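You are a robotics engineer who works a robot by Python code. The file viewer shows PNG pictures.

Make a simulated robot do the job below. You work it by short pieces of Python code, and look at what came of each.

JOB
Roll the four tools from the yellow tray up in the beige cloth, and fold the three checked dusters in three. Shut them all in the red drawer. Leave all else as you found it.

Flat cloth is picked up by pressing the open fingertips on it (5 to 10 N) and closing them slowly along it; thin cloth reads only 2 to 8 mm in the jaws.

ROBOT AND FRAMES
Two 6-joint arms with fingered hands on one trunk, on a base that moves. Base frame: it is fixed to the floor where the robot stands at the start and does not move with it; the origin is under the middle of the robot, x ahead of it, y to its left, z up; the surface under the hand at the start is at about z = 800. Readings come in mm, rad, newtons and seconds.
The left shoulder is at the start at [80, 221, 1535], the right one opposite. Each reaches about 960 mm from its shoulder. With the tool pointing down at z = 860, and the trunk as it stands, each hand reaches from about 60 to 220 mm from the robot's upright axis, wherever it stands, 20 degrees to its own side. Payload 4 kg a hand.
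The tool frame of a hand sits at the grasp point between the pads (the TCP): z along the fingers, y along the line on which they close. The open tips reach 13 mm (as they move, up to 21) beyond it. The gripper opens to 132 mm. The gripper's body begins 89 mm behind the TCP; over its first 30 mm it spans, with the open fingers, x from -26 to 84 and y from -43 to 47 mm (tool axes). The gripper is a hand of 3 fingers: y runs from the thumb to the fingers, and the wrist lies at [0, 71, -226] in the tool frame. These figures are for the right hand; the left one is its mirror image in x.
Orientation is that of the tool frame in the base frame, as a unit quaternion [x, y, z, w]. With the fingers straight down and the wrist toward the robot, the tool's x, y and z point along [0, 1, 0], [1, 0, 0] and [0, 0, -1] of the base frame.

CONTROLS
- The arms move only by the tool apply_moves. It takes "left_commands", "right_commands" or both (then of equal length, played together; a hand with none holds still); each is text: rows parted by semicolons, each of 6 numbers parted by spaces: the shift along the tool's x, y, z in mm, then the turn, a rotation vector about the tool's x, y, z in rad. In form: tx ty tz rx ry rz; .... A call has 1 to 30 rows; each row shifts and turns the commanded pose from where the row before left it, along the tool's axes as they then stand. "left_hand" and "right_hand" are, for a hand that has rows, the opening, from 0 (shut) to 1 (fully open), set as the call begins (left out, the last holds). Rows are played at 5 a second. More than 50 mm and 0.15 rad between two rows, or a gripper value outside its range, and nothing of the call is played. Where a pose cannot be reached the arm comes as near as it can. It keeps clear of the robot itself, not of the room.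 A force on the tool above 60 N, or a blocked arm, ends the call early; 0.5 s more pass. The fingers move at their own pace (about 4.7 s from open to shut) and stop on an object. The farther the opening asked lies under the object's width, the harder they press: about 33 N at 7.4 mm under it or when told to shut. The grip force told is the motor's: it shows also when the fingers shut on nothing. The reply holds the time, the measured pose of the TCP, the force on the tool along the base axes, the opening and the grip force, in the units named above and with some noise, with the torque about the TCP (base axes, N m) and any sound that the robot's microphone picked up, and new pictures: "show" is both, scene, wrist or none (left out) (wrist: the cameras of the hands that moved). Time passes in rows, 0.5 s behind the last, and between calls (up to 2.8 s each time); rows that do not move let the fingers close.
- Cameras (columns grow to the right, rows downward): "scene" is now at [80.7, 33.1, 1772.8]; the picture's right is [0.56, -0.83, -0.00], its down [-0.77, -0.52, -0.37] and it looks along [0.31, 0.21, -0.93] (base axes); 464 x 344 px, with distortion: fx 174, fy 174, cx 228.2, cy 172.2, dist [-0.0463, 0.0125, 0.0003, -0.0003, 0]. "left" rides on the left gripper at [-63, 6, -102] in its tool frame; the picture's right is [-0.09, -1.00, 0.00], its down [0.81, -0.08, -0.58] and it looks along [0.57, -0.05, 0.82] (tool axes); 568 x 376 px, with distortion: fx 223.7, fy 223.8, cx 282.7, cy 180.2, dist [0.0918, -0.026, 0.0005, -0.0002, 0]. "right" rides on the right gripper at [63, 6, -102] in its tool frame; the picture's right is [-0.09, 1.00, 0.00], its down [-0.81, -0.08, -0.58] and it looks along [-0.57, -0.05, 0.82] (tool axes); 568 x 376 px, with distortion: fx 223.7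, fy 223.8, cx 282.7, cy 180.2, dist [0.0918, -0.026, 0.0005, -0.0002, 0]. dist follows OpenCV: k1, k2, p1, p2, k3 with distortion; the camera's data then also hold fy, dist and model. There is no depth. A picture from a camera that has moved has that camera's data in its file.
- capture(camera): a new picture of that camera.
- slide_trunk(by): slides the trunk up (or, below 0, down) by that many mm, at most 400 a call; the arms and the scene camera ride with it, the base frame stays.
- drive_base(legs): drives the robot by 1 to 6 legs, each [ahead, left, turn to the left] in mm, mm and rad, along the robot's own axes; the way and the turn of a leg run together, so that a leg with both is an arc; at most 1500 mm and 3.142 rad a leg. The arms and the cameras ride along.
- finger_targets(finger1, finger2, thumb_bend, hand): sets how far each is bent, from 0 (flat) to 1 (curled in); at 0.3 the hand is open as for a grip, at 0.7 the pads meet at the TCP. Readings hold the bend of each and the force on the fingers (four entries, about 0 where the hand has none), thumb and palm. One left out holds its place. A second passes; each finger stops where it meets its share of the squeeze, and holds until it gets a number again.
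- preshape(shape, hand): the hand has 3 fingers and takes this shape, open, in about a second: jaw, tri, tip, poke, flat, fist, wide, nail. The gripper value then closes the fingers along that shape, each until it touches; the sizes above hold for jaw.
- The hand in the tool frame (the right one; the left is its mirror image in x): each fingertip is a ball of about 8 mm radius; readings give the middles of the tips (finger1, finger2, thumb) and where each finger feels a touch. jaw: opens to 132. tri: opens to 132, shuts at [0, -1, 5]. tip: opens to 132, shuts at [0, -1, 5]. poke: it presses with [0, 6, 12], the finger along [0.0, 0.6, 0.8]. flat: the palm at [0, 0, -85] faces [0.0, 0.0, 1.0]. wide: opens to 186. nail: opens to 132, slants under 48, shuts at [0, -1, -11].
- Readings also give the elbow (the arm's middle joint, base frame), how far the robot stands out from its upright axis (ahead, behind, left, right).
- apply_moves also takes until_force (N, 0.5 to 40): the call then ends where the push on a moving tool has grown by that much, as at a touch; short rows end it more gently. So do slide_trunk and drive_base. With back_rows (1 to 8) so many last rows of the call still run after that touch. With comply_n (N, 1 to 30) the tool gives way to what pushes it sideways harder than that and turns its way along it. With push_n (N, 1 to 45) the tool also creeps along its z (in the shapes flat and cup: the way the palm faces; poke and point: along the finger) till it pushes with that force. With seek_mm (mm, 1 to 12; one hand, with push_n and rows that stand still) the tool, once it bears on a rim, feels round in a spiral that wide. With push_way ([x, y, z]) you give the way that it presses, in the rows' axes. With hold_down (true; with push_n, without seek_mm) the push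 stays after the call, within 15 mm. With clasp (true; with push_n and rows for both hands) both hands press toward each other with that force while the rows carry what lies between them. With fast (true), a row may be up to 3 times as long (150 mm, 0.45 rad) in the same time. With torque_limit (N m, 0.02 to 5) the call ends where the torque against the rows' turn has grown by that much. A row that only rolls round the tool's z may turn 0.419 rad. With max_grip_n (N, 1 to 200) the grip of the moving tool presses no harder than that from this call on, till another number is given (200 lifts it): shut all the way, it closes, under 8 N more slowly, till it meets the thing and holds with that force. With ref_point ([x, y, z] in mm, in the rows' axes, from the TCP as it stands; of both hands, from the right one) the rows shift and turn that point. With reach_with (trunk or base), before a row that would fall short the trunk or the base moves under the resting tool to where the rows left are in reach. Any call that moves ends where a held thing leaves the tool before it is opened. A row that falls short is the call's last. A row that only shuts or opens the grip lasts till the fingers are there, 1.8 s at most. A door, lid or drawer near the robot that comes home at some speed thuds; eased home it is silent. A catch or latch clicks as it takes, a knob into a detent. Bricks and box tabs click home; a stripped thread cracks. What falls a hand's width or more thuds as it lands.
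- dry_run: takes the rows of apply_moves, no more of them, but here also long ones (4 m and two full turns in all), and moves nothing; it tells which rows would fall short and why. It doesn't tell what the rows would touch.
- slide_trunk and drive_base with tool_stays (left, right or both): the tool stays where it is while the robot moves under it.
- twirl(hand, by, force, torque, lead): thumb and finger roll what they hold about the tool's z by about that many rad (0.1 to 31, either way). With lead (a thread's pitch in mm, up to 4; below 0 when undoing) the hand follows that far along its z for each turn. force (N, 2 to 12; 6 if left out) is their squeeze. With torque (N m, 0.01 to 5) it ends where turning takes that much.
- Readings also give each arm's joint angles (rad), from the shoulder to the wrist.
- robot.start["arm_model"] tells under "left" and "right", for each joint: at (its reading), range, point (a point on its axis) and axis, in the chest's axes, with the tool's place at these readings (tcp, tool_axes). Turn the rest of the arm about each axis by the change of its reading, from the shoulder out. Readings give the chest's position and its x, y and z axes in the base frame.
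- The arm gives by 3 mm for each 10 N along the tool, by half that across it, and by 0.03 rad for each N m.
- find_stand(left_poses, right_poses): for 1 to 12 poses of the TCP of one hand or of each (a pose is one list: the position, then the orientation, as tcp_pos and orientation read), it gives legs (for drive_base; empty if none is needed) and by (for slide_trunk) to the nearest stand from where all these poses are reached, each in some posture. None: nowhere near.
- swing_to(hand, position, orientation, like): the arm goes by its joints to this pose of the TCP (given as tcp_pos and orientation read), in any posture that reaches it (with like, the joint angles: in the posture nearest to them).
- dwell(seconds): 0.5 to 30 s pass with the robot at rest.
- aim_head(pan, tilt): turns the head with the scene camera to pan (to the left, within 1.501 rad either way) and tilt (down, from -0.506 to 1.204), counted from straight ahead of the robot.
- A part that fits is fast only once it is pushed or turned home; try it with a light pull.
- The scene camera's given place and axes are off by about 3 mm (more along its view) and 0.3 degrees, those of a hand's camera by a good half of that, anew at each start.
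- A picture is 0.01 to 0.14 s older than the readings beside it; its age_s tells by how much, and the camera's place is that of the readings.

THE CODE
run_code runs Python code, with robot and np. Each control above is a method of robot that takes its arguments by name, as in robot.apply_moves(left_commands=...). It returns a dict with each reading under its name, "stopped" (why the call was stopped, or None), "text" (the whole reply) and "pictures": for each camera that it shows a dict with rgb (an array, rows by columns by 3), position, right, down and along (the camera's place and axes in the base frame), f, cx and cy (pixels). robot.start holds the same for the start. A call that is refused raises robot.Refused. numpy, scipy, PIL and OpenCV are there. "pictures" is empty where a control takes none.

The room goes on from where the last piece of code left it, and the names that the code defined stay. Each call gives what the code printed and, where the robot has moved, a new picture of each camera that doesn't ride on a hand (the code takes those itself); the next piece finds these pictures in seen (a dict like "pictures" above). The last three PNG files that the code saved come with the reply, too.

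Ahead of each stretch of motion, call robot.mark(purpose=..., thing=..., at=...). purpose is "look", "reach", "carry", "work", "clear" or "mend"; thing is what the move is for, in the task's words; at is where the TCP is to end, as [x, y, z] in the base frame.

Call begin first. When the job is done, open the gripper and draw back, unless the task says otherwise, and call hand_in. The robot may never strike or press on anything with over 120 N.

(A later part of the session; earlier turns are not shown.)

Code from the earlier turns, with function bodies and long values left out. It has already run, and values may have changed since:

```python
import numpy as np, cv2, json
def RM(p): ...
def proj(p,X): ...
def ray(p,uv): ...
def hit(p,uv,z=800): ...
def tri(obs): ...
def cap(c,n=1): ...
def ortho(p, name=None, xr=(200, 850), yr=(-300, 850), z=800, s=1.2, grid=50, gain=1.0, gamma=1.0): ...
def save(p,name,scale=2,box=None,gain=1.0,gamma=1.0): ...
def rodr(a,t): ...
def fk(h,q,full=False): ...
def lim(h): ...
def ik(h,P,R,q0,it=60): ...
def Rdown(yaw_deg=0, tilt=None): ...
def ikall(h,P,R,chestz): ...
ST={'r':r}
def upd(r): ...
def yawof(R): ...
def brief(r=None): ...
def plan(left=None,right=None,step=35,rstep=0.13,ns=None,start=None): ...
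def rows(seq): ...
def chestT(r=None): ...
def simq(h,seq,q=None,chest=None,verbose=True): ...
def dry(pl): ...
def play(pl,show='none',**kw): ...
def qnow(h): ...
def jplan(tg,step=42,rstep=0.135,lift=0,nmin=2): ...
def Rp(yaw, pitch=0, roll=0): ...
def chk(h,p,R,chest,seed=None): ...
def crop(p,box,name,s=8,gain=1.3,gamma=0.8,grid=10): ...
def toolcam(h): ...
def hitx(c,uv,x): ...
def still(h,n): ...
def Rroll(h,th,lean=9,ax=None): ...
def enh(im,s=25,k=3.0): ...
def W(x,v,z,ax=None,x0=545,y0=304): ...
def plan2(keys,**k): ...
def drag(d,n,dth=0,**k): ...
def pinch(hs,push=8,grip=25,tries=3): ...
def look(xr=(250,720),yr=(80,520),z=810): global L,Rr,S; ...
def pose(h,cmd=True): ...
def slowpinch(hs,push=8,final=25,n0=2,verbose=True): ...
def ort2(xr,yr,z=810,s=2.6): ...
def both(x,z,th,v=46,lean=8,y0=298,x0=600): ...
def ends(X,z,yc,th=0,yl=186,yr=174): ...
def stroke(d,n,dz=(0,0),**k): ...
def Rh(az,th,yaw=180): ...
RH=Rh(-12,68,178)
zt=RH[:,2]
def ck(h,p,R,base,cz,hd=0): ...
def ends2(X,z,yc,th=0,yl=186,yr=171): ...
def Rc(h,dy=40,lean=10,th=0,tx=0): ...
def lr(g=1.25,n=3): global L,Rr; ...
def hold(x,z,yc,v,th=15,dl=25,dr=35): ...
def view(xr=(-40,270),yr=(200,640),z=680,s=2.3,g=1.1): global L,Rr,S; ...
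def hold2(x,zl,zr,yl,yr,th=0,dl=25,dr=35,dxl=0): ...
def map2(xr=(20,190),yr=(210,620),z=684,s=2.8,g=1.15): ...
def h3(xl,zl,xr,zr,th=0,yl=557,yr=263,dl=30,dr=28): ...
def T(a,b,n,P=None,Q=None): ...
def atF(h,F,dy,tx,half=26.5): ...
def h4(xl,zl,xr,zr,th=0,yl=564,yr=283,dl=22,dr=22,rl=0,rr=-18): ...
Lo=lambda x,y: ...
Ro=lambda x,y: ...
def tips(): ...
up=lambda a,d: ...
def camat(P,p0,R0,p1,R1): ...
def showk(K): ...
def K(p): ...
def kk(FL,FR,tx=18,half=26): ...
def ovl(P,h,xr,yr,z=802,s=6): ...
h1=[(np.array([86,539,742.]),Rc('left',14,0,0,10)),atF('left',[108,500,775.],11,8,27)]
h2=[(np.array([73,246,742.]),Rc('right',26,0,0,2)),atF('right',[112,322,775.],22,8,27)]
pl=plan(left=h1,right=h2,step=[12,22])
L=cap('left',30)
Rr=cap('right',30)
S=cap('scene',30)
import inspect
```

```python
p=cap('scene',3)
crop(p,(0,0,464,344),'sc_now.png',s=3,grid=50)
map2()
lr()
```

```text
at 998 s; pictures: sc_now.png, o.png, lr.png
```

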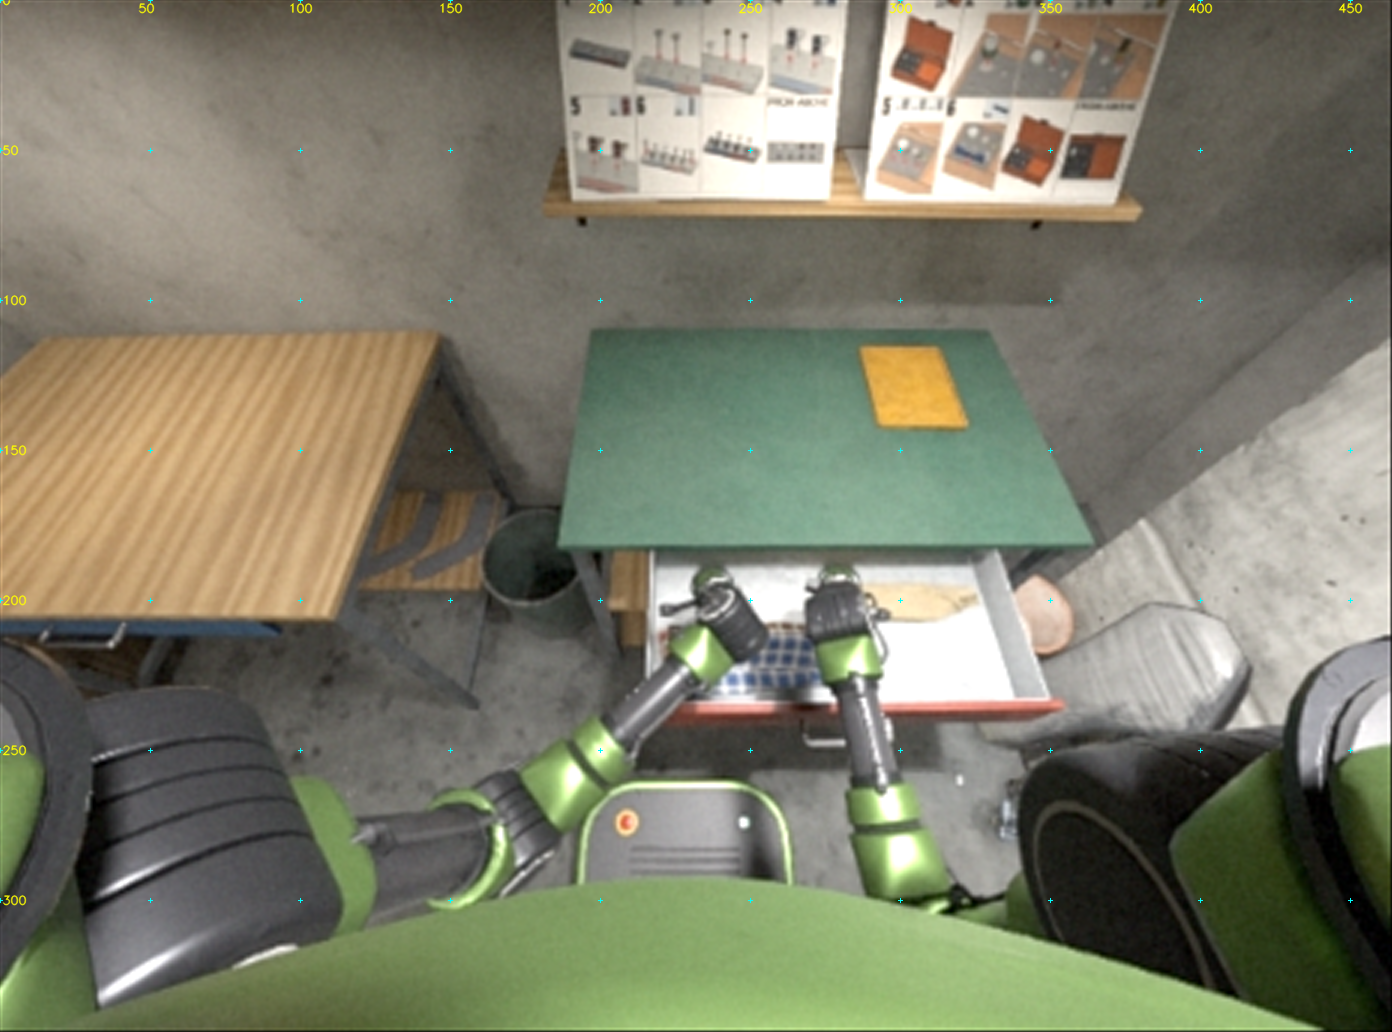

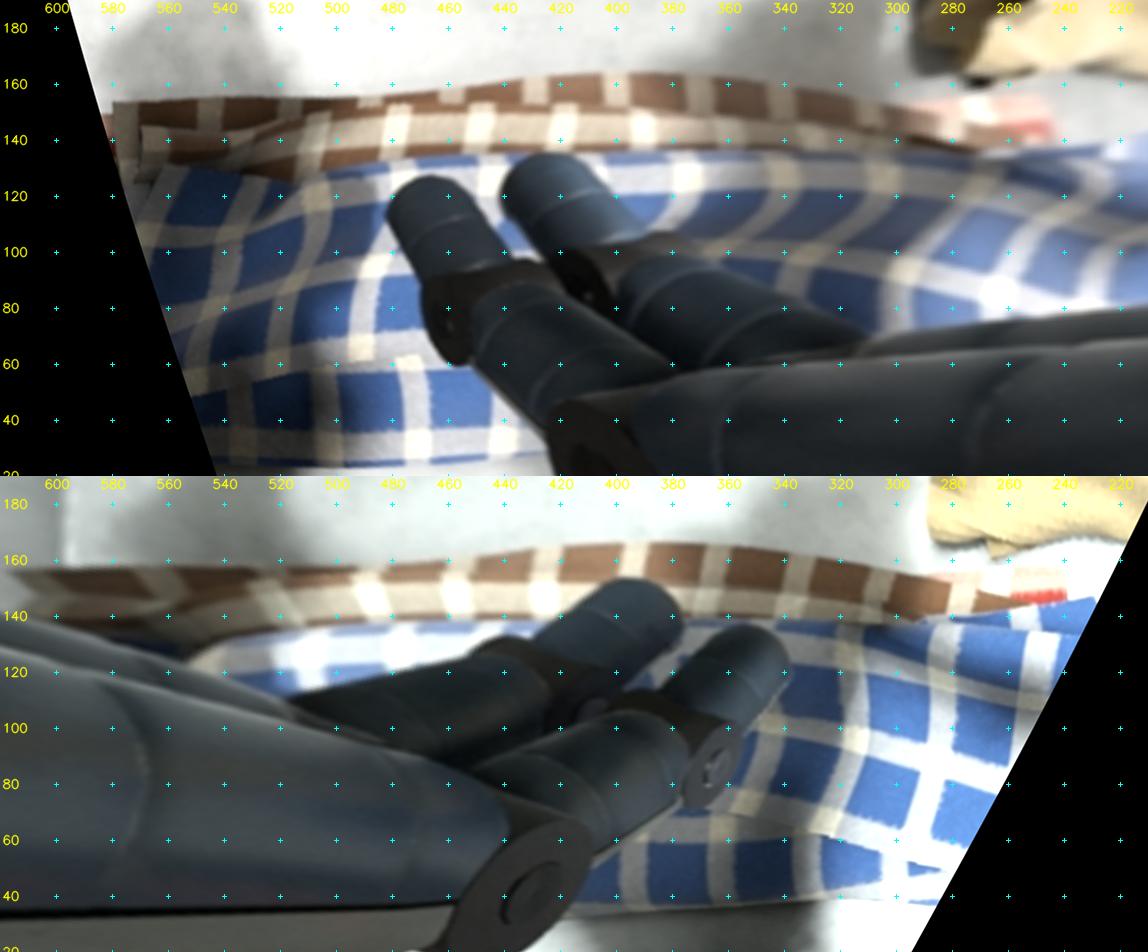

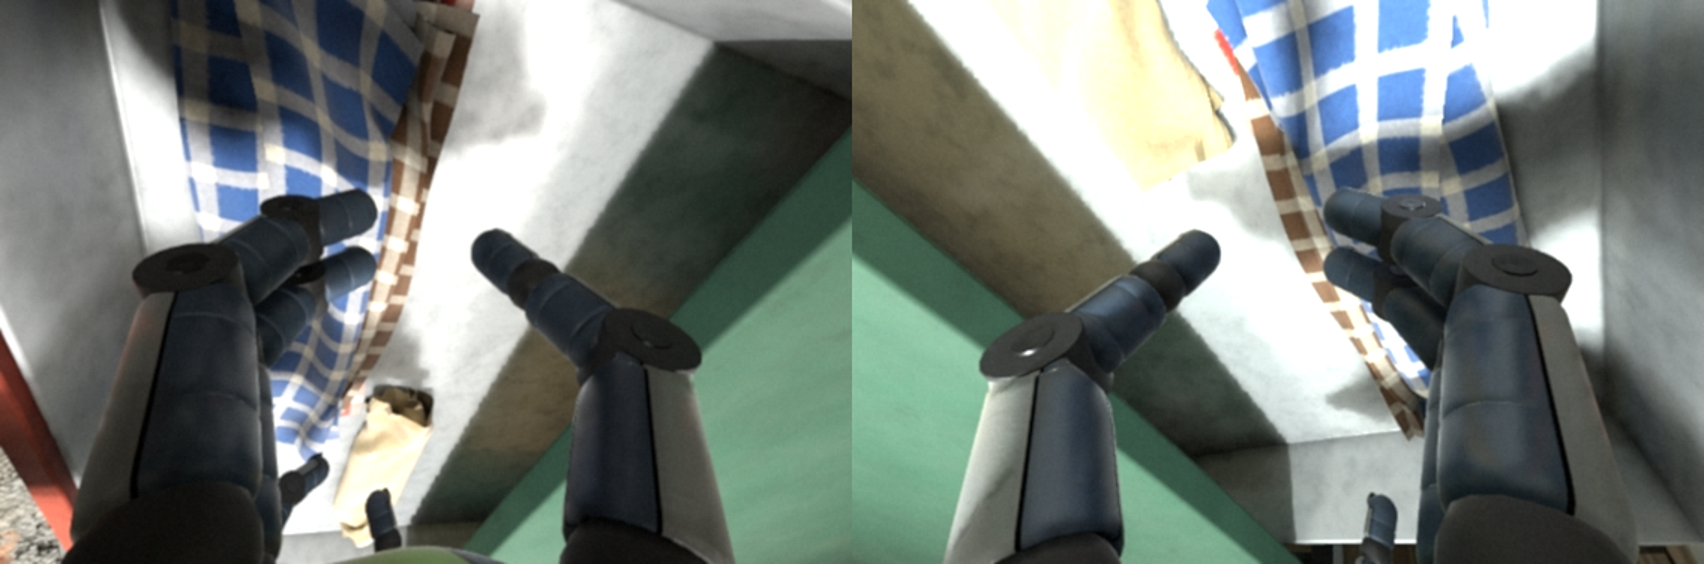

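```python
print(tips())
A_l=atF('left',[122,500,716],11,8,27); A_r=atF('right',[127,326,716],22,8,27)
B_l=atF('left',[108,500,708],11,8,27); B_r=atF('right',[113,326,708],22,8,27)
C_l=atF('left',[96,500,705],11,8,27); C_r=atF('right',[100,326,705],22,8,27)
D_l=atF('left',[96,500,745],11,8,27); D_r=atF('right',[100,326,745],22,8,27)
print(A_l[0],A_r[0],C_l[0],C_r[0])
pl1=plan(left=[A_l],right=[A_r],step=20)
print(pl1)
dry(pl1)
```

```text
left [[107.8, 512.0, 774.3], [114.0, 489.1, 774.8], [161.4, 511.7, 783.0]]
right [[107.1, 310.7, 775.0], [117.0, 332.7, 774.4], [162.7, 300.7, 783.2]]
None
[147.56291899 504.9689281  724.70901407] [151.14513999 316.24473022 724.70901407] [121.56291899 504.9689281  713.70901407] [124.14513999 316.24473022 713.70901407]
{'left': [(array([134.8, 505.6, 783.7]), array([[ 0.19710306, -0.97080266,  0.13672083],
       [-0.98036848, -0.19592733,  0.02213895],
       [ 0.00529479, -0.13840044, -0.9903622 ]])), (array([137.99072975, 505.44223202, 768.95225352]), array([[ 0.19553044, -0.97112468,  0.13669199],
       [-0.98068959, -0.19418467,  0.02324307],
       [ 0.00397157, -0.13859714, -0.99034088]])), (array([141.1814595 , 505.28446405, 754.20450703]), array([[ 0.19395721, -0.97144393,  0.13666492],
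       [-0.98100642, -0.19244123,  0.02434719],
       [ 0.00264803, -0.13879148, -0.99031809]])), (array([144.37218925, 505.12669607, 739.45676055]), array([[ 0.1923834 , -0.97176038,  0.13663962],
       [-0.98131895, -0.19069702,  0.02545133],
       [ 0.00132417, -0.13898346, -0.99029382]])), (array([147.56291899, 504.9689281 , 724.70901407]), array([[ 0.190809  , -0.97207406,  0.1366161 ],
       [-0.98162718, -0.18895206,  0.02655548],
       [-0.        , -0.1391731 , -0.99026807]]))], 'right': [(array([135.9, 312.1, 783.2]), array([[-0.37173346, -0.91982184,  0.12546718],
       [-0.92833949,  0.36834721, -0.05006119],
       [-0.00016811, -0.13508556, -0.99083392]])), (array([139.711285  , 313.13618255, 768.57725352]), array([[-0.37245202, -0.91940872,  0.12636095],
       [-0.92805144,  0.36900178, -0.05057874],
       [-0.00012489, -0.13610762, -0.99069405]])), (array([143.52257   , 314.17236511, 753.95450703]), array([[-0.37317039, -0.91899414,  0.12725419],
       [-0.92776282,  0.36965559, -0.05109691],
       [-0.00008246, -0.13712956, -0.99055312]])), (array([147.333855  , 315.20854766, 739.33176055]), array([[-0.37388859, -0.91857809,  0.12814689],
       [-0.92747362,  0.37030865, -0.05161572],
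       [-0.00004083, -0.13815139, -0.99041112]])), (array([151.14513999, 316.24473022, 724.70901407]), array([[-0.37460659, -0.91816057,  0.12903905],
       [-0.92718385,  0.37096095, -0.05213516],
       [ 0.        , -0.1391731 , -0.99026807]]))]}
every row is in reach
left fingertips at the last pose, as now bent (base frame): [[120.0, 512.0, 716.0], [124.0, 489.0, 716.0], [173.0, 510.0, 725.0]]
right fingertips at the last pose, as now bent (base frame): [[123.0, 315.0, 716.0], [133.0, 337.0, 716.0], [178.0, 306.0, 725.0]]
at 998 s; pictures: scene
```

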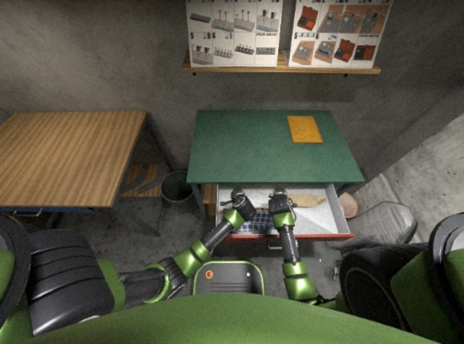

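```python
robot.mark(purpose="work",thing="blue checked duster (smooth the top third)",at=[122,505,714])
pl=plan(left=[A_l,B_l,C_l],right=[A_r,B_r,C_r],step=16)
dry(pl)
r=play(pl)
brief()
lr()
map2()
```

```text
every row is in reach
left fingertips at the last pose, as now bent (base frame): [[94.0, 512.0, 706.0], [98.0, 489.0, 705.0], [147.0, 510.0, 714.0]]
right fingertips at the last pose, as now bent (base frame): [[96.0, 315.0, 705.0], [106.0, 337.0, 705.0], [151.0, 306.0, 714.0]]
t 1000.3 stopped None base [-307.8, 543.9, 0.004] chest z 1380.8
  left [120.5, 505.1, 713.9] yaw -169.2 z [ 0.13  0.03 -0.99] F [-0.6, -0.8, 0.4] open 36.5 grip 0.0 ff [0.0, 0.0, 0.0, 0.0, 0.0, 0.0] q [-0.84  0.    1.45 -0.8  -1.1  -1.86]
  right [124.1, 316.9, 714.0] yaw 158.2 z [ 0.13 -0.05 -0.99] F [-0.1, 0.6, 0.4] open 38.0 grip 0.1 ff [0.0, 0.0, 0.0, 0.0, 0.0, 0.0] q [-0.12 -0.3   1.74 -0.55 -0.73 -2.37]
  >> left joints allow a turn about the tool's z of: [0.698, -2.094]
  >> right joints allow a turn about the tool's z of: [2.269, -0.349]
  >> stops so far: 1
at 1000 s; pictures: scene, lr.png, o.png
```

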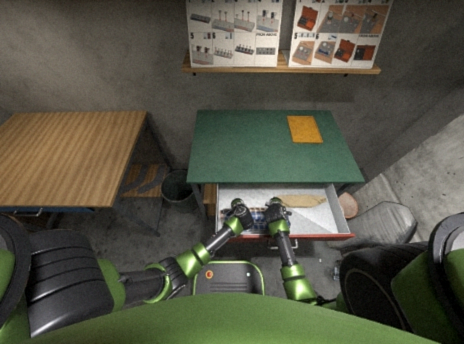

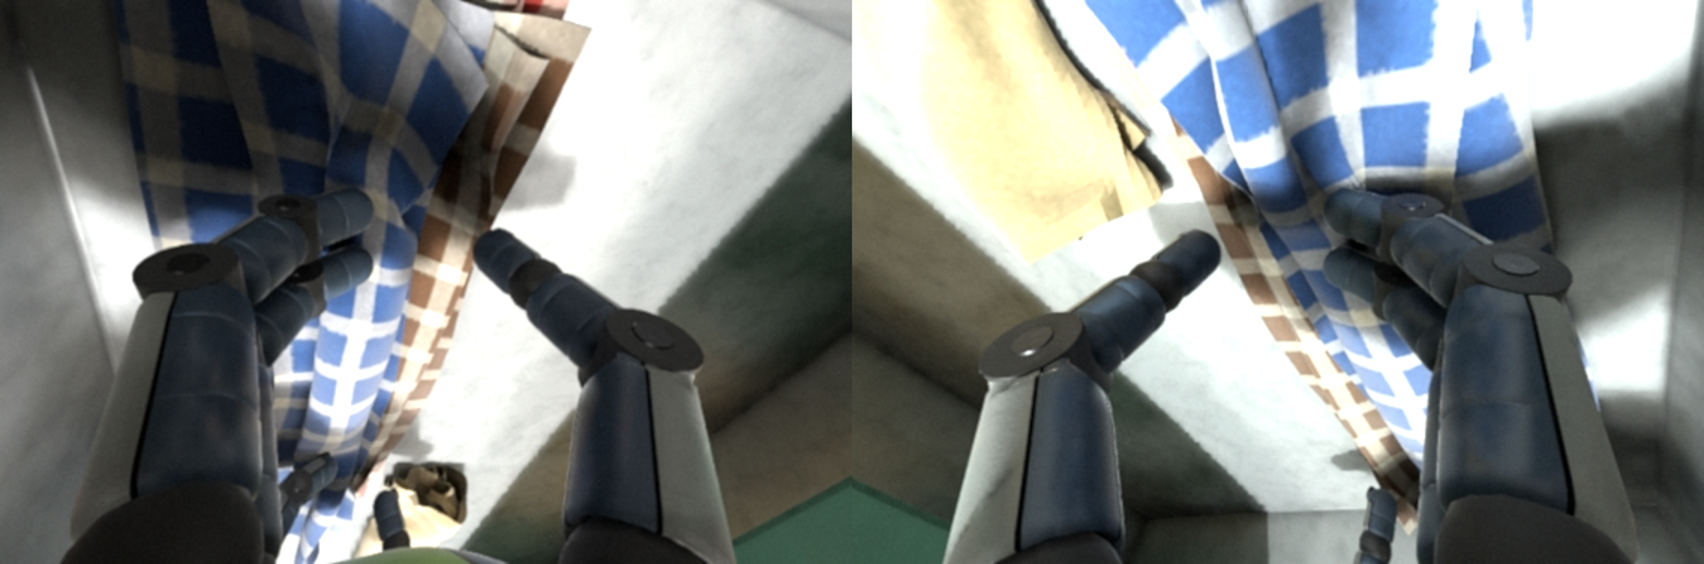

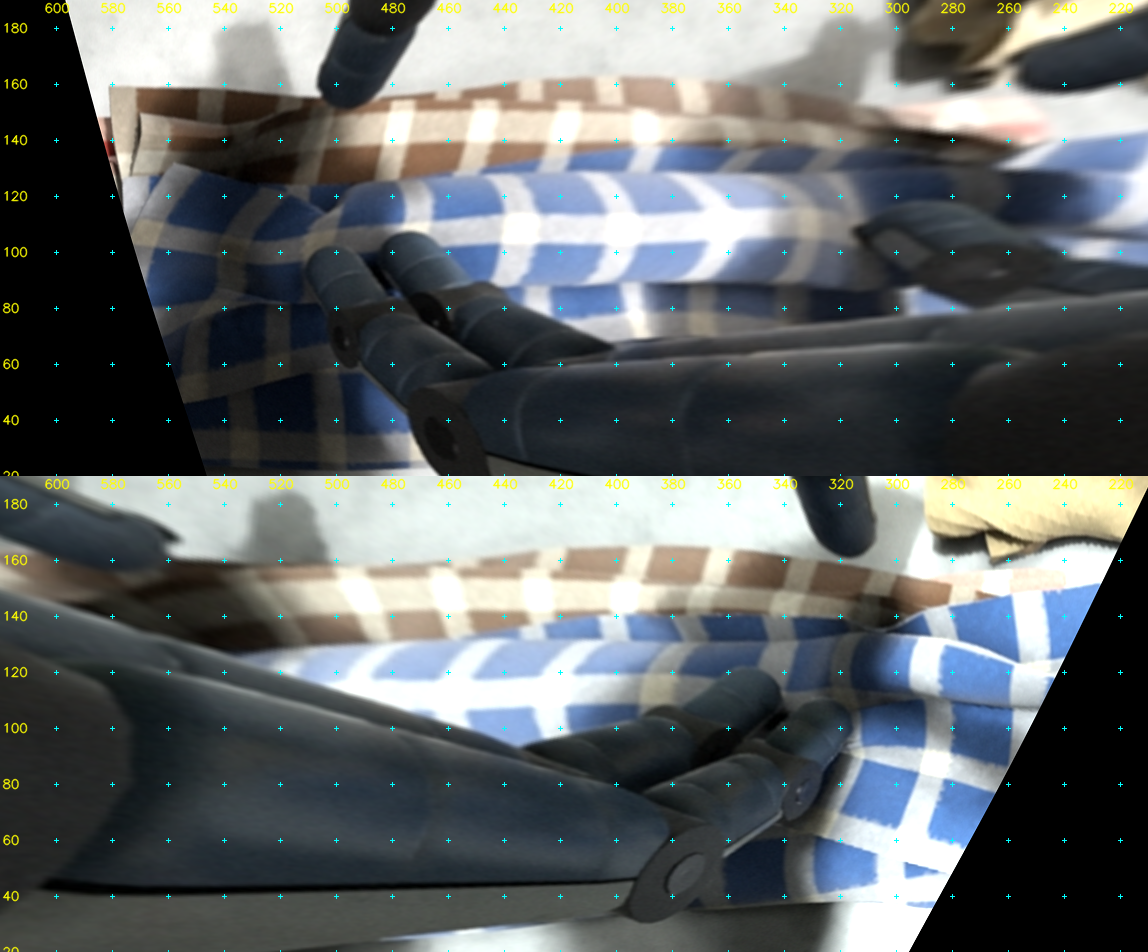

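```python
pL=cap('left',4); pR=cap('right',4)
crop(pL,(60,0,360,376),'cl.png',s=3.5,gain=1.5,grid=50)
crop(pR,(200,0,520,376),'cr.png',s=3.5,gain=1.0,grid=50)
p=cap('scene',4)
crop(p,(210,175,350,245),'sc.png',s=10,gain=1.1,grid=10)
```

```text
at 1000 s; pictures: cl.png, cr.png, sc.png
```

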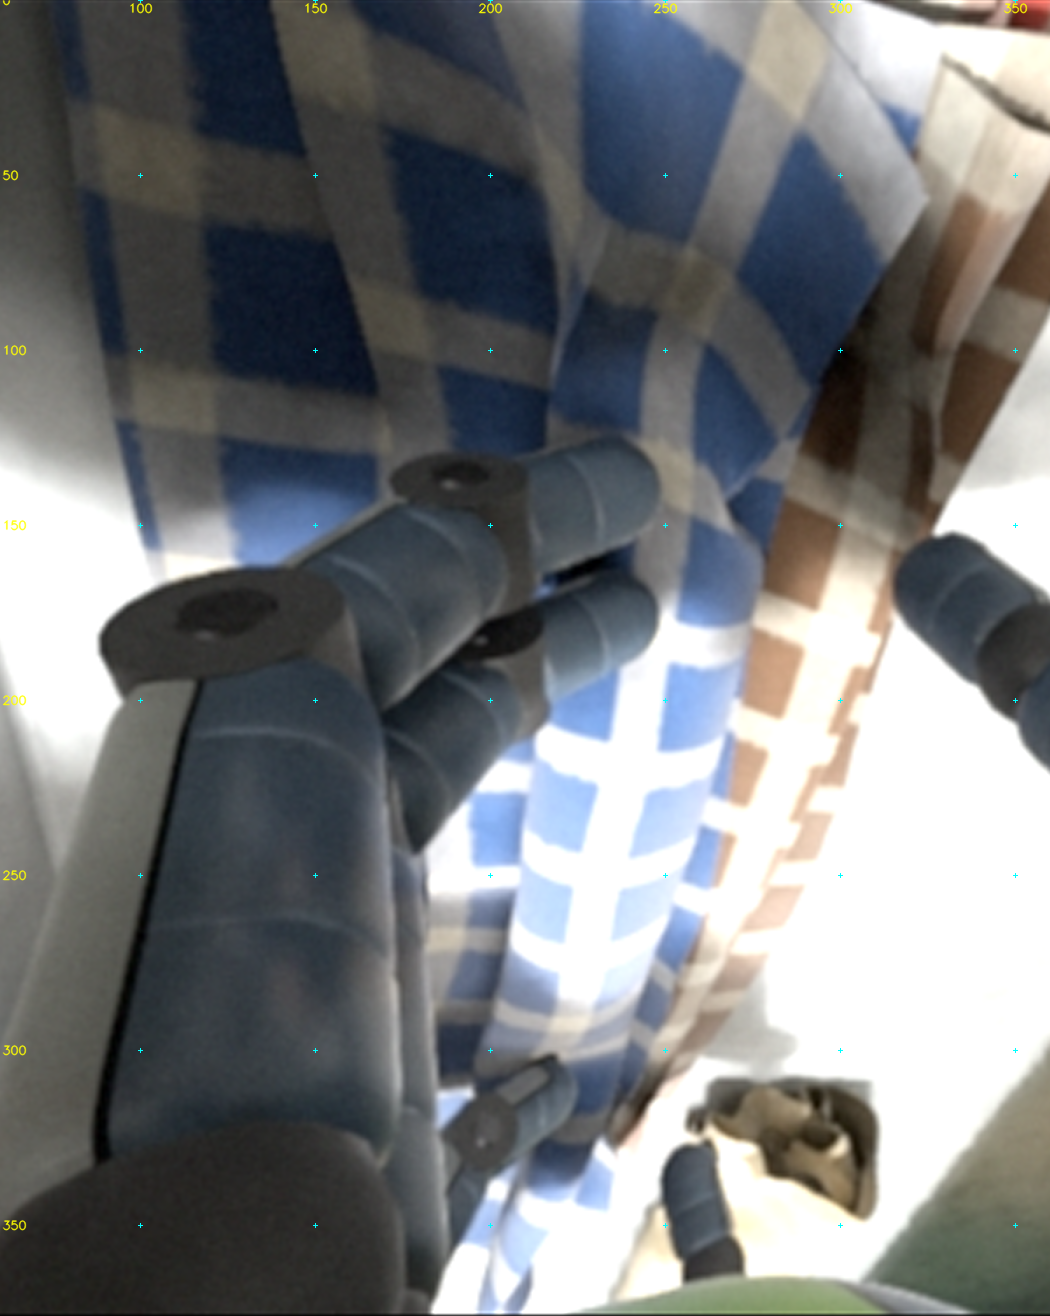

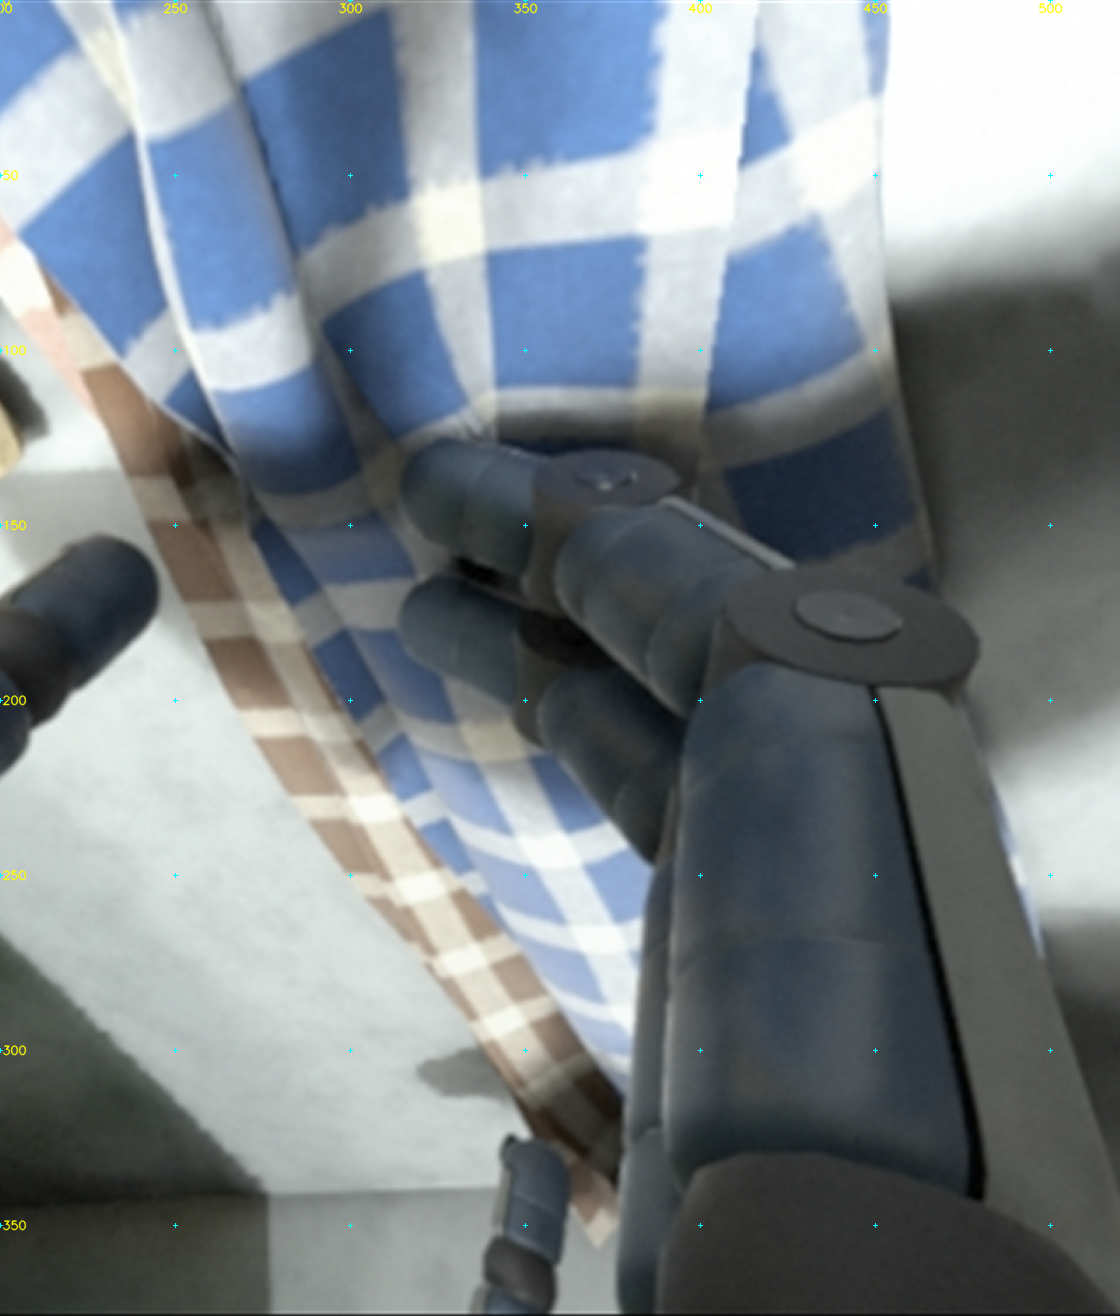

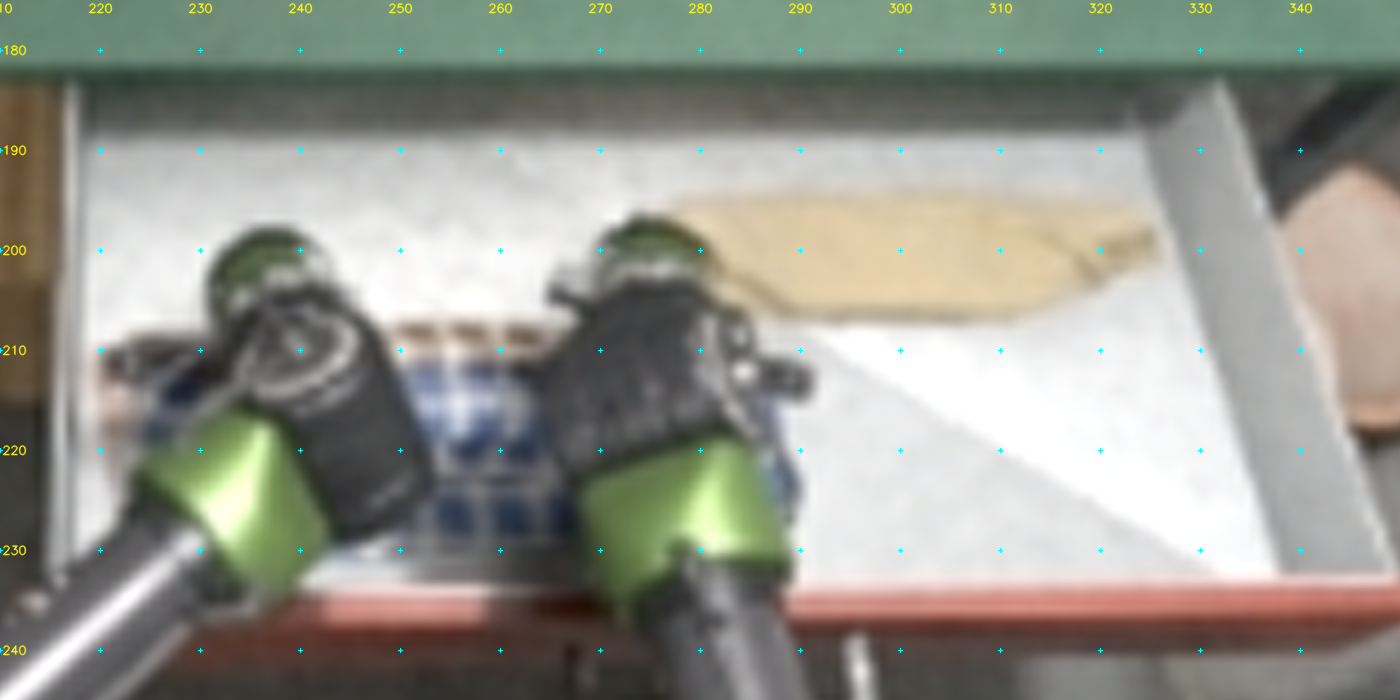

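```python
robot.mark(purpose="clear",thing="blue checked duster",at=[140,505,850])
E_l=atF('left',[110,500,705],11,8,27); E_r=atF('right',[113,326,705],22,8,27)
F_l=atF('left',[121,500,710],11,8,27); F_r=atF('right',[123,326,710],22,8,27)
G_l=atF('left',[124,500,735],11,8,27); G_r=atF('right',[126,326,735],22,8,27)
H_l=atF('left',[112,500,835],11,8,27); H_r=atF('right',[112,326,835],22,8,27)
pl=plan(left=[E_l,F_l,G_l,H_l],right=[E_r,F_r,G_r,H_r],ns=[1,1,1,3])
dry(pl)
r=play(pl)
brief()
lr()
map2()
```

```text
every row is in reach
left fingertips at the last pose, as now bent (base frame): [[109.0, 512.0, 835.0], [114.0, 488.0, 834.0], [164.0, 510.0, 844.0]]
right fingertips at the last pose, as now bent (base frame): [[108.0, 315.0, 835.0], [118.0, 337.0, 835.0], [162.0, 306.0, 844.0]]
t 1002.1 stopped None base [-307.8, 543.9, 0.004] chest z 1380.8
  left [137.3, 504.7, 843.8] yaw -169.2 z [ 0.14  0.03 -0.99] F [-0.3, -0.3, -0.1] open 36.5 grip 0.0 ff [0.0, 0.0, 0.1, 0.0, 0.0, 0.1] q [-0.82  0.02  1.81 -0.7  -1.35 -2.15]
  right [136.1, 315.8, 843.6] yaw 157.8 z [ 0.13 -0.06 -0.99] F [-0.2, 0.8, 0.7] open 38.0 grip 0.2 ff [0.0, 0.0, 0.0, 0.1, 0.0, 0.0] q [-0.12 -0.29  2.11 -0.42 -1.08 -2.59]
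  >> left joints allow a turn about the tool's z of: [0.698, -1.047]
  >> right joints allow a turn about the tool's z of: [1.396, -0.175]
  >> stops so far: 1
at 1002 s; pictures: scene, lr.png, o.png
```

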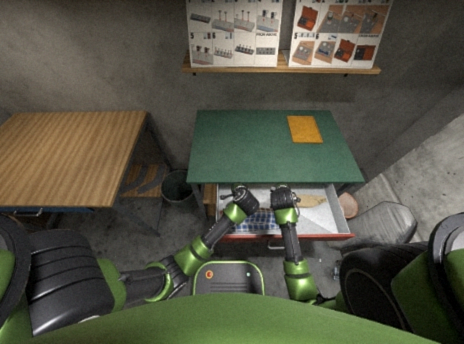

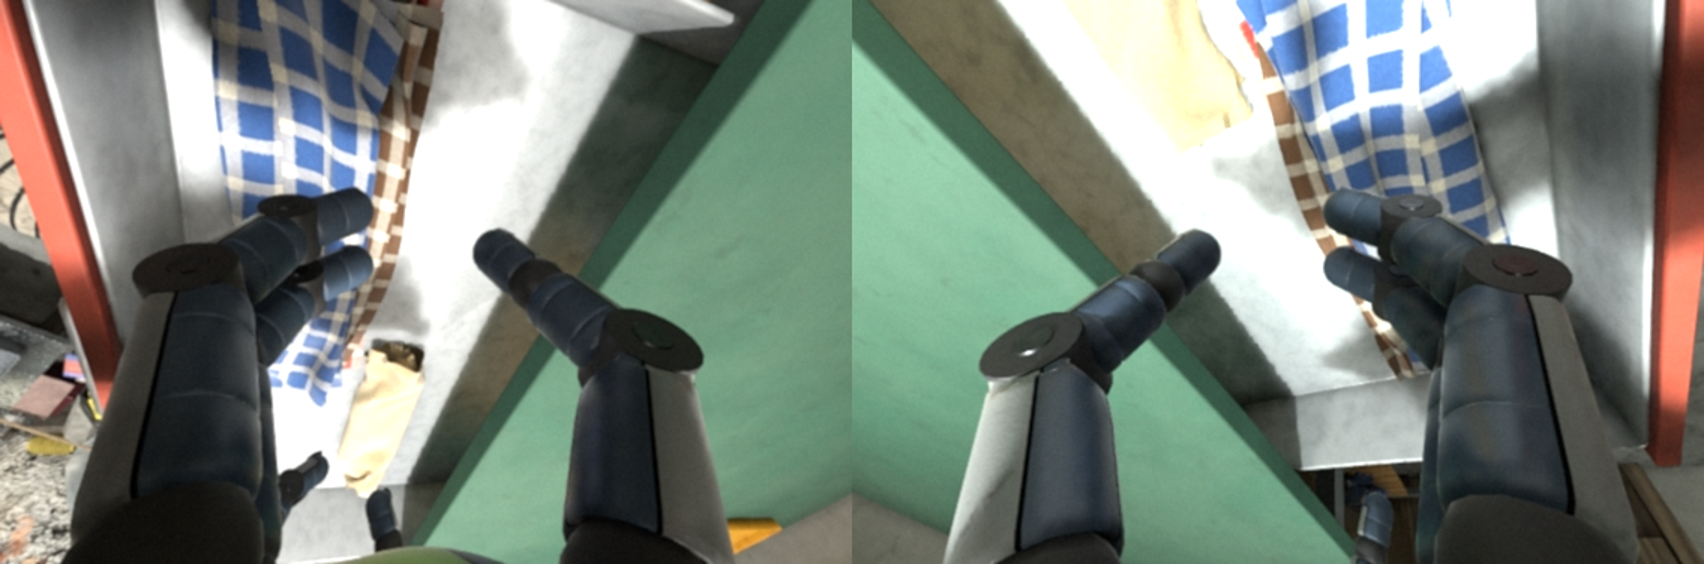

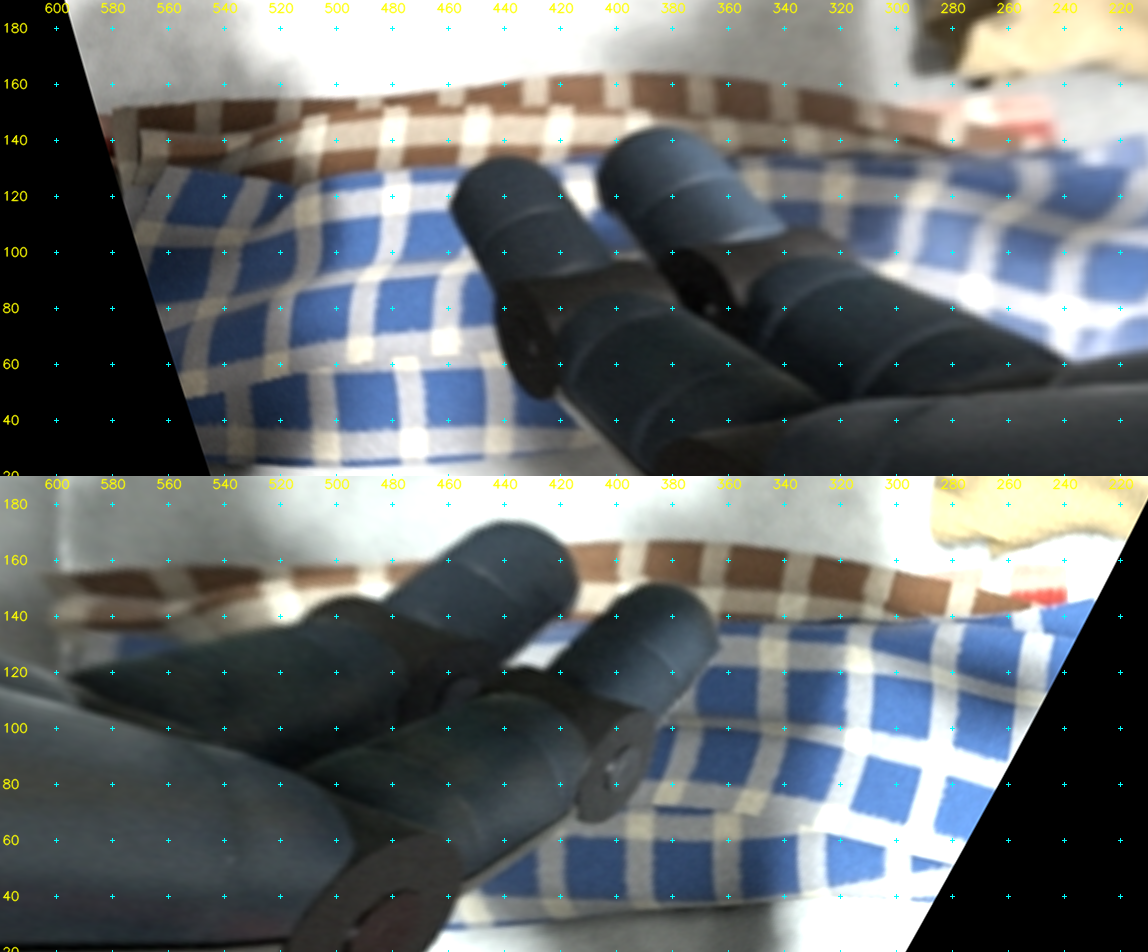

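```python
p=cap('scene',4)
crop(p,(210,175,360,260),'sc.png',s=9,gain=1.1,grid=10)
for P in [(-58,210,720),(-58,349,720),(-58,316,720)]:
    print(P, proj(p,np.array(P,float)))
print(RH, zt)
print(pose('left'),pose('right'))
bar=np.array([-58,316,720.])
for cz in [1381,1340,1300,1260]:
    for bx in [-492,-470,-440]:
        print(cz,bx, ck('right',bar+zt*8,RH,(bx,544),cz), ck('right',bar-zt*55,RH,(bx,544),cz))
```

```text
(-58, 210, 720) [[296.13649289 246.14833819]]
(-58, 349, 720) [[268.16820748 246.49349783]]
(-58, 316, 720) [[274.83785267 246.42400779]]
[[-0.22057293 -0.35894131  0.90692266]
 [-0.97483359  0.1119745  -0.19277236]
 [-0.03235825 -0.92661904 -0.37460659]] [ 0.90692266 -0.19277236 -0.37460659]
(array([137.3, 504.7, 843.8]), array([[ 0.18778484, -0.97213836,  0.14029918],
       [-0.98220811, -0.18556509,  0.02885862],
       [-0.00201994, -0.1432222 , -0.9896885 ]])) (array([136.1, 315.8, 843.6]), array([[-0.37866239, -0.91601281,  0.13242103],
       [-0.92552917,  0.37426222, -0.05765019],
       [ 0.00324812, -0.14438949, -0.9895156 ]]))
1381 -492 ok 0.27(j3) ok 0.56(j3)
1381 -470 ok 0.32(j3) ok 0.56(j4)
1381 -440 ok 0.42(j3) ok 0.33(j4)
1340 -492 ok 0.31(j3) ok 0.58(j3)
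1340 -470 ok 0.35(j3) ok 0.59(j1)
1340 -440 ok 0.45(j3) ok 0.37(j4)
1300 -492 ok 0.34(j3) ok 0.56(j1)
1300 -470 ok 0.39(j3) ok 0.52(j1)
1300 -440 ok 0.48(j3) ok 0.41(j4)
1260 -492 ok 0.39(j3) ok 0.50(j1)
1260 -470 ok 0.43(j3) ok 0.46(j1)
1260 -440 ok 0.52(j3) ok 0.42(j1)
at 1002 s; pictures: sc.png
```

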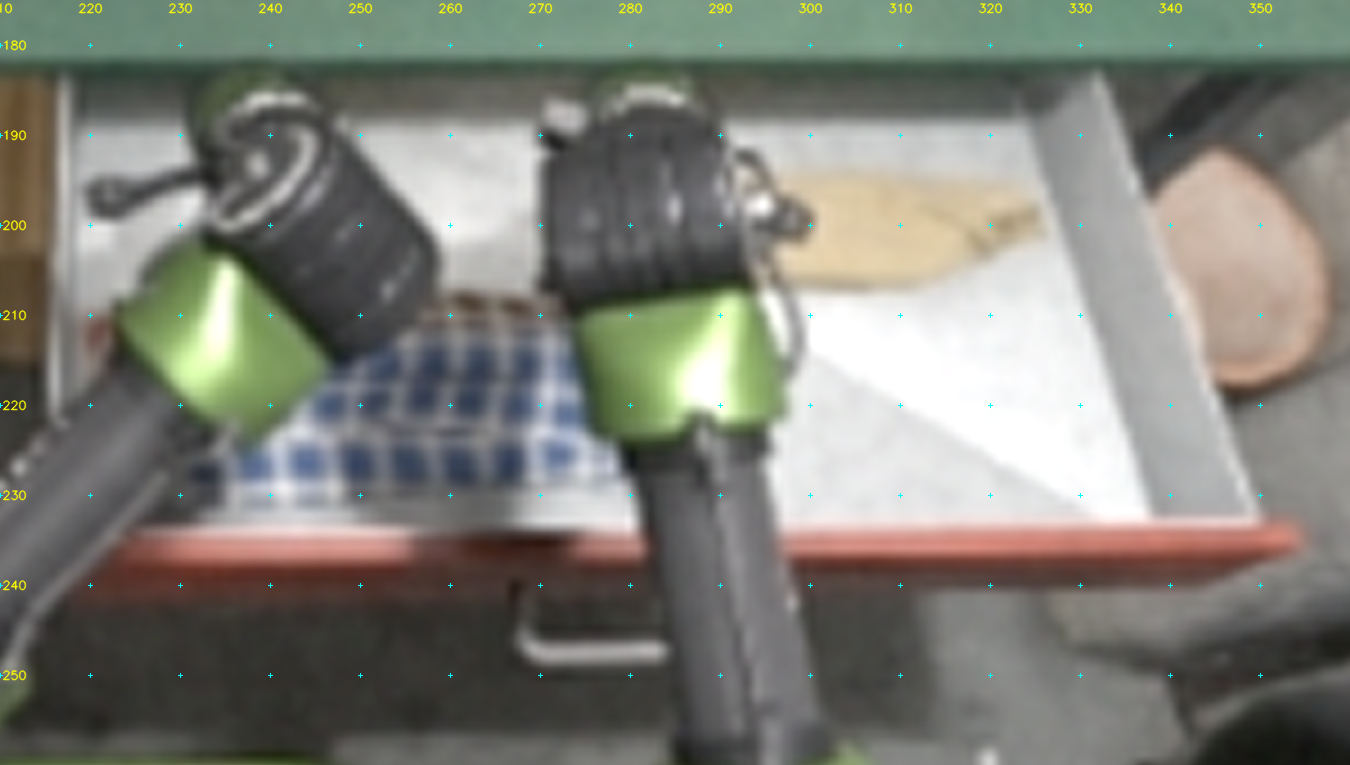

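```python
robot.mark(purpose="reach",thing="red drawer handle",at=[-52,314,717])
r=robot.drive_base(legs=[[-180,0,0]]); upd(r)
brief()
p=cap('scene',4)
crop(p,(200,150,350,235),'sc.png',s=9,gain=1.1,grid=10)
view()
```

```text
t 1003.8 stopped None base [-483.8, 548.3, 0.001] chest z 1380.8
  left [-38.7, 505.6, 842.2] yaw -169.1 z [ 0.14  0.03 -0.99] F [-0.7, -0.2, 0.0] open 36.5 grip 0.2 ff [0.0, 0.0, 0.1, 0.0, 0.0, 0.0] q [-0.82  0.02  1.81 -0.7  -1.35 -2.15]
  right [-40.0, 317.2, 842.2] yaw 157.9 z [ 0.13 -0.06 -0.99] F [-0.7, 0.2, 0.2] open 38.0 grip 0.1 ff [0.1, 0.0, 0.1, 0.0, 0.0, 0.0] q [-0.12 -0.28  2.1  -0.42 -1.09 -2.59]
  >> stops so far: 1
at 1004 s; pictures: scene, o.png, o2.png, lr.png
```

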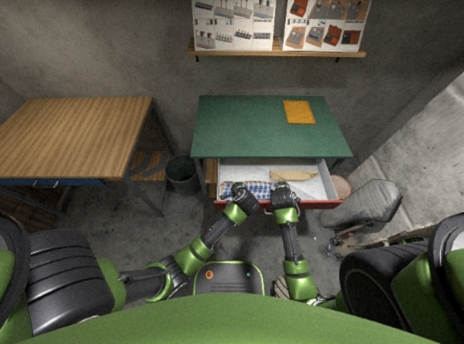

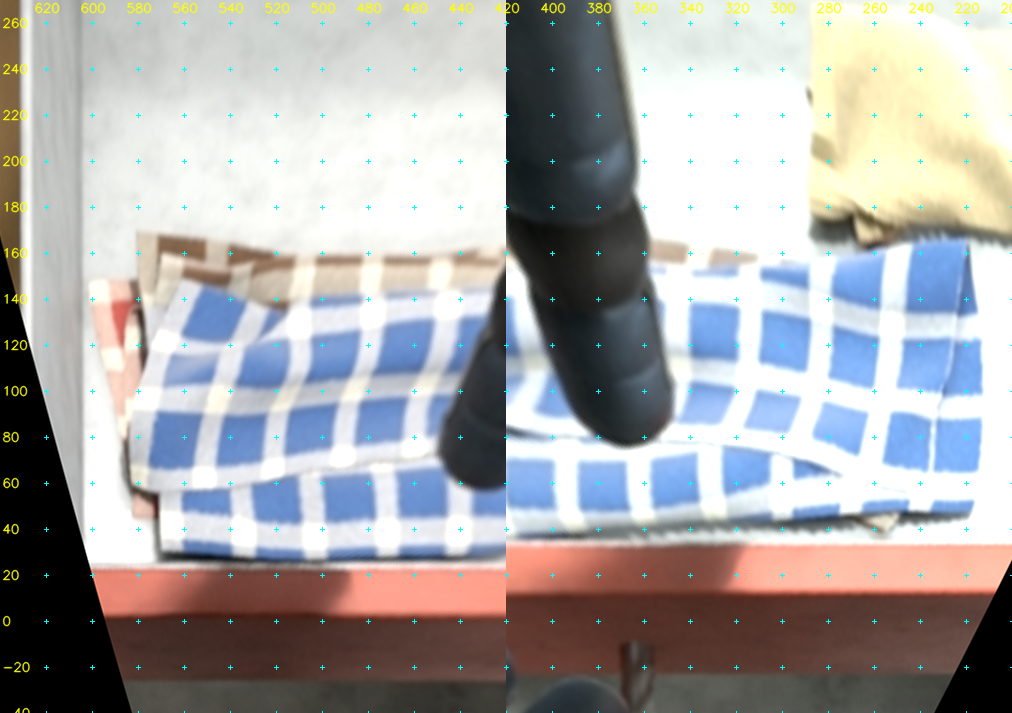

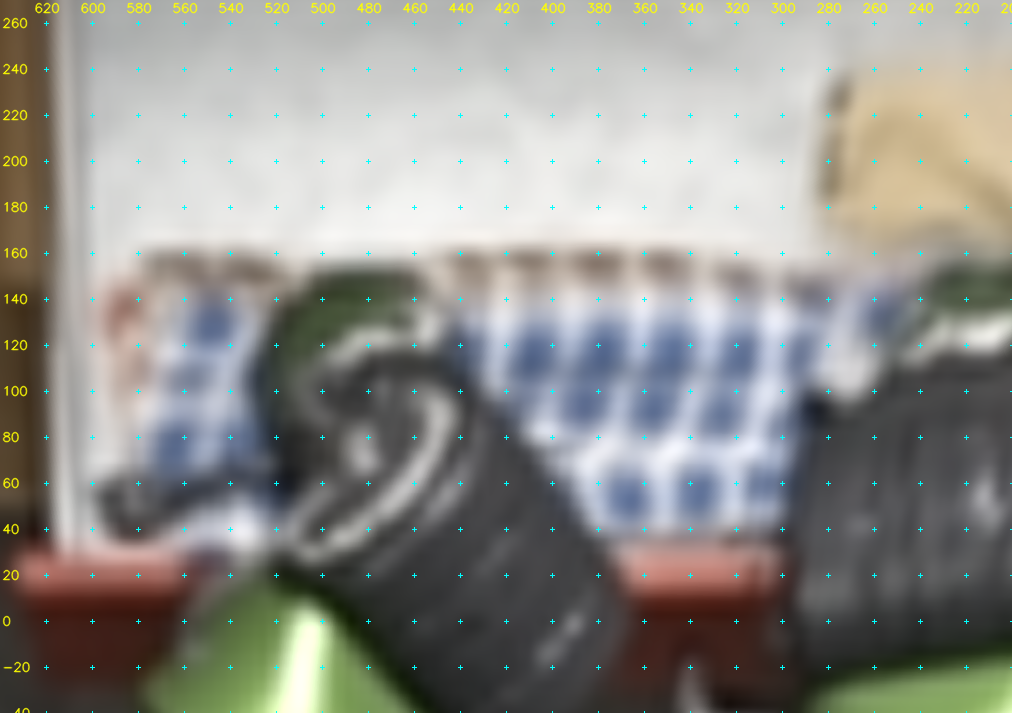

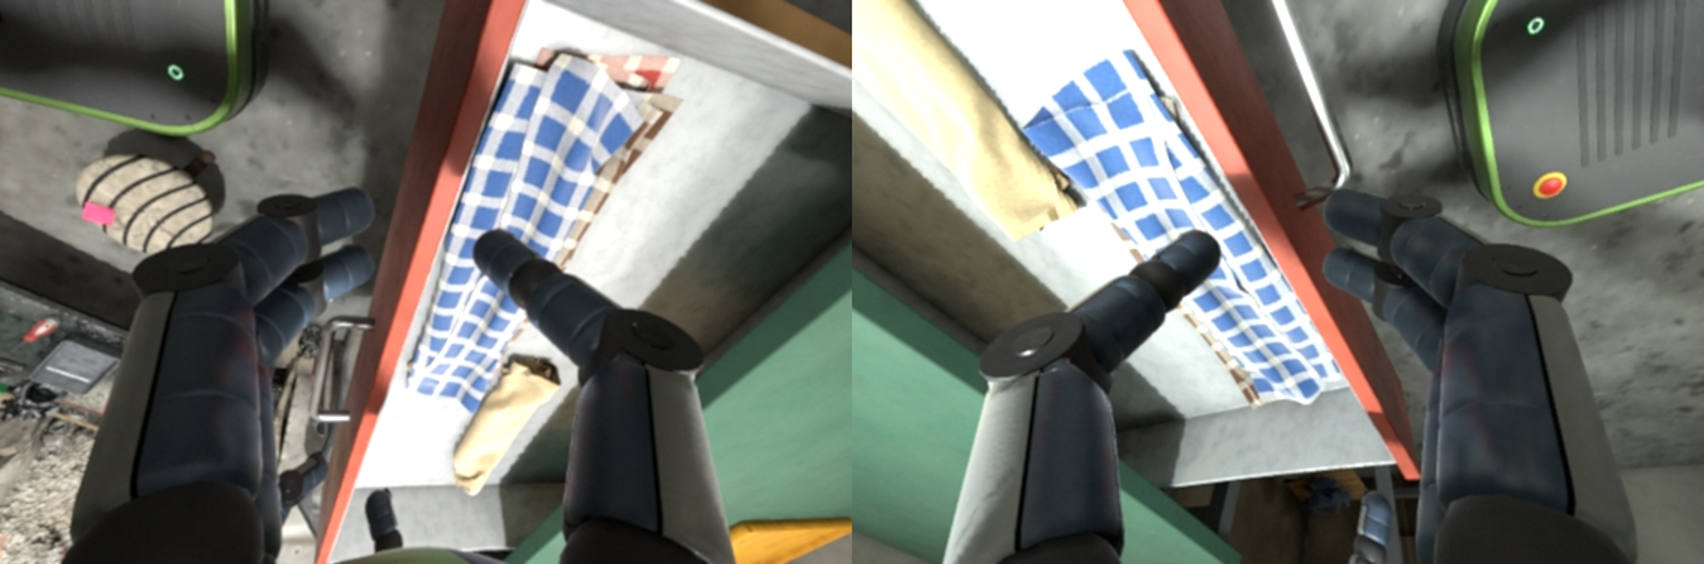

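```python
pL=cap('left',4); pR=cap('right',4)
crop(pL,(190,190,270,300),'cl.png',s=9,gain=1.3,grid=10)
crop(pR,(270,0,350,150),'cr.png',s=7,gain=1.0,grid=10)
for P in [(-58,210,720),(-58,349,720),(-23,349,720),(-23,210,720)]:
    print(P, proj(pL,np.array(P,float)), proj(pR,np.array(P,float)))
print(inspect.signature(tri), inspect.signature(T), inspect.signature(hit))
```

```text
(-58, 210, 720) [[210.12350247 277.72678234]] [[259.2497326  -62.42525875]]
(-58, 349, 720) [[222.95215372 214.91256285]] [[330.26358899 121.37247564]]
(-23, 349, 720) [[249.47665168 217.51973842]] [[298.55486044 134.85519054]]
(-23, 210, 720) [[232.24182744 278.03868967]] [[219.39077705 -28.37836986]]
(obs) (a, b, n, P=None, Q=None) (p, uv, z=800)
at 1004 s; pictures: cl.png, cr.png
```

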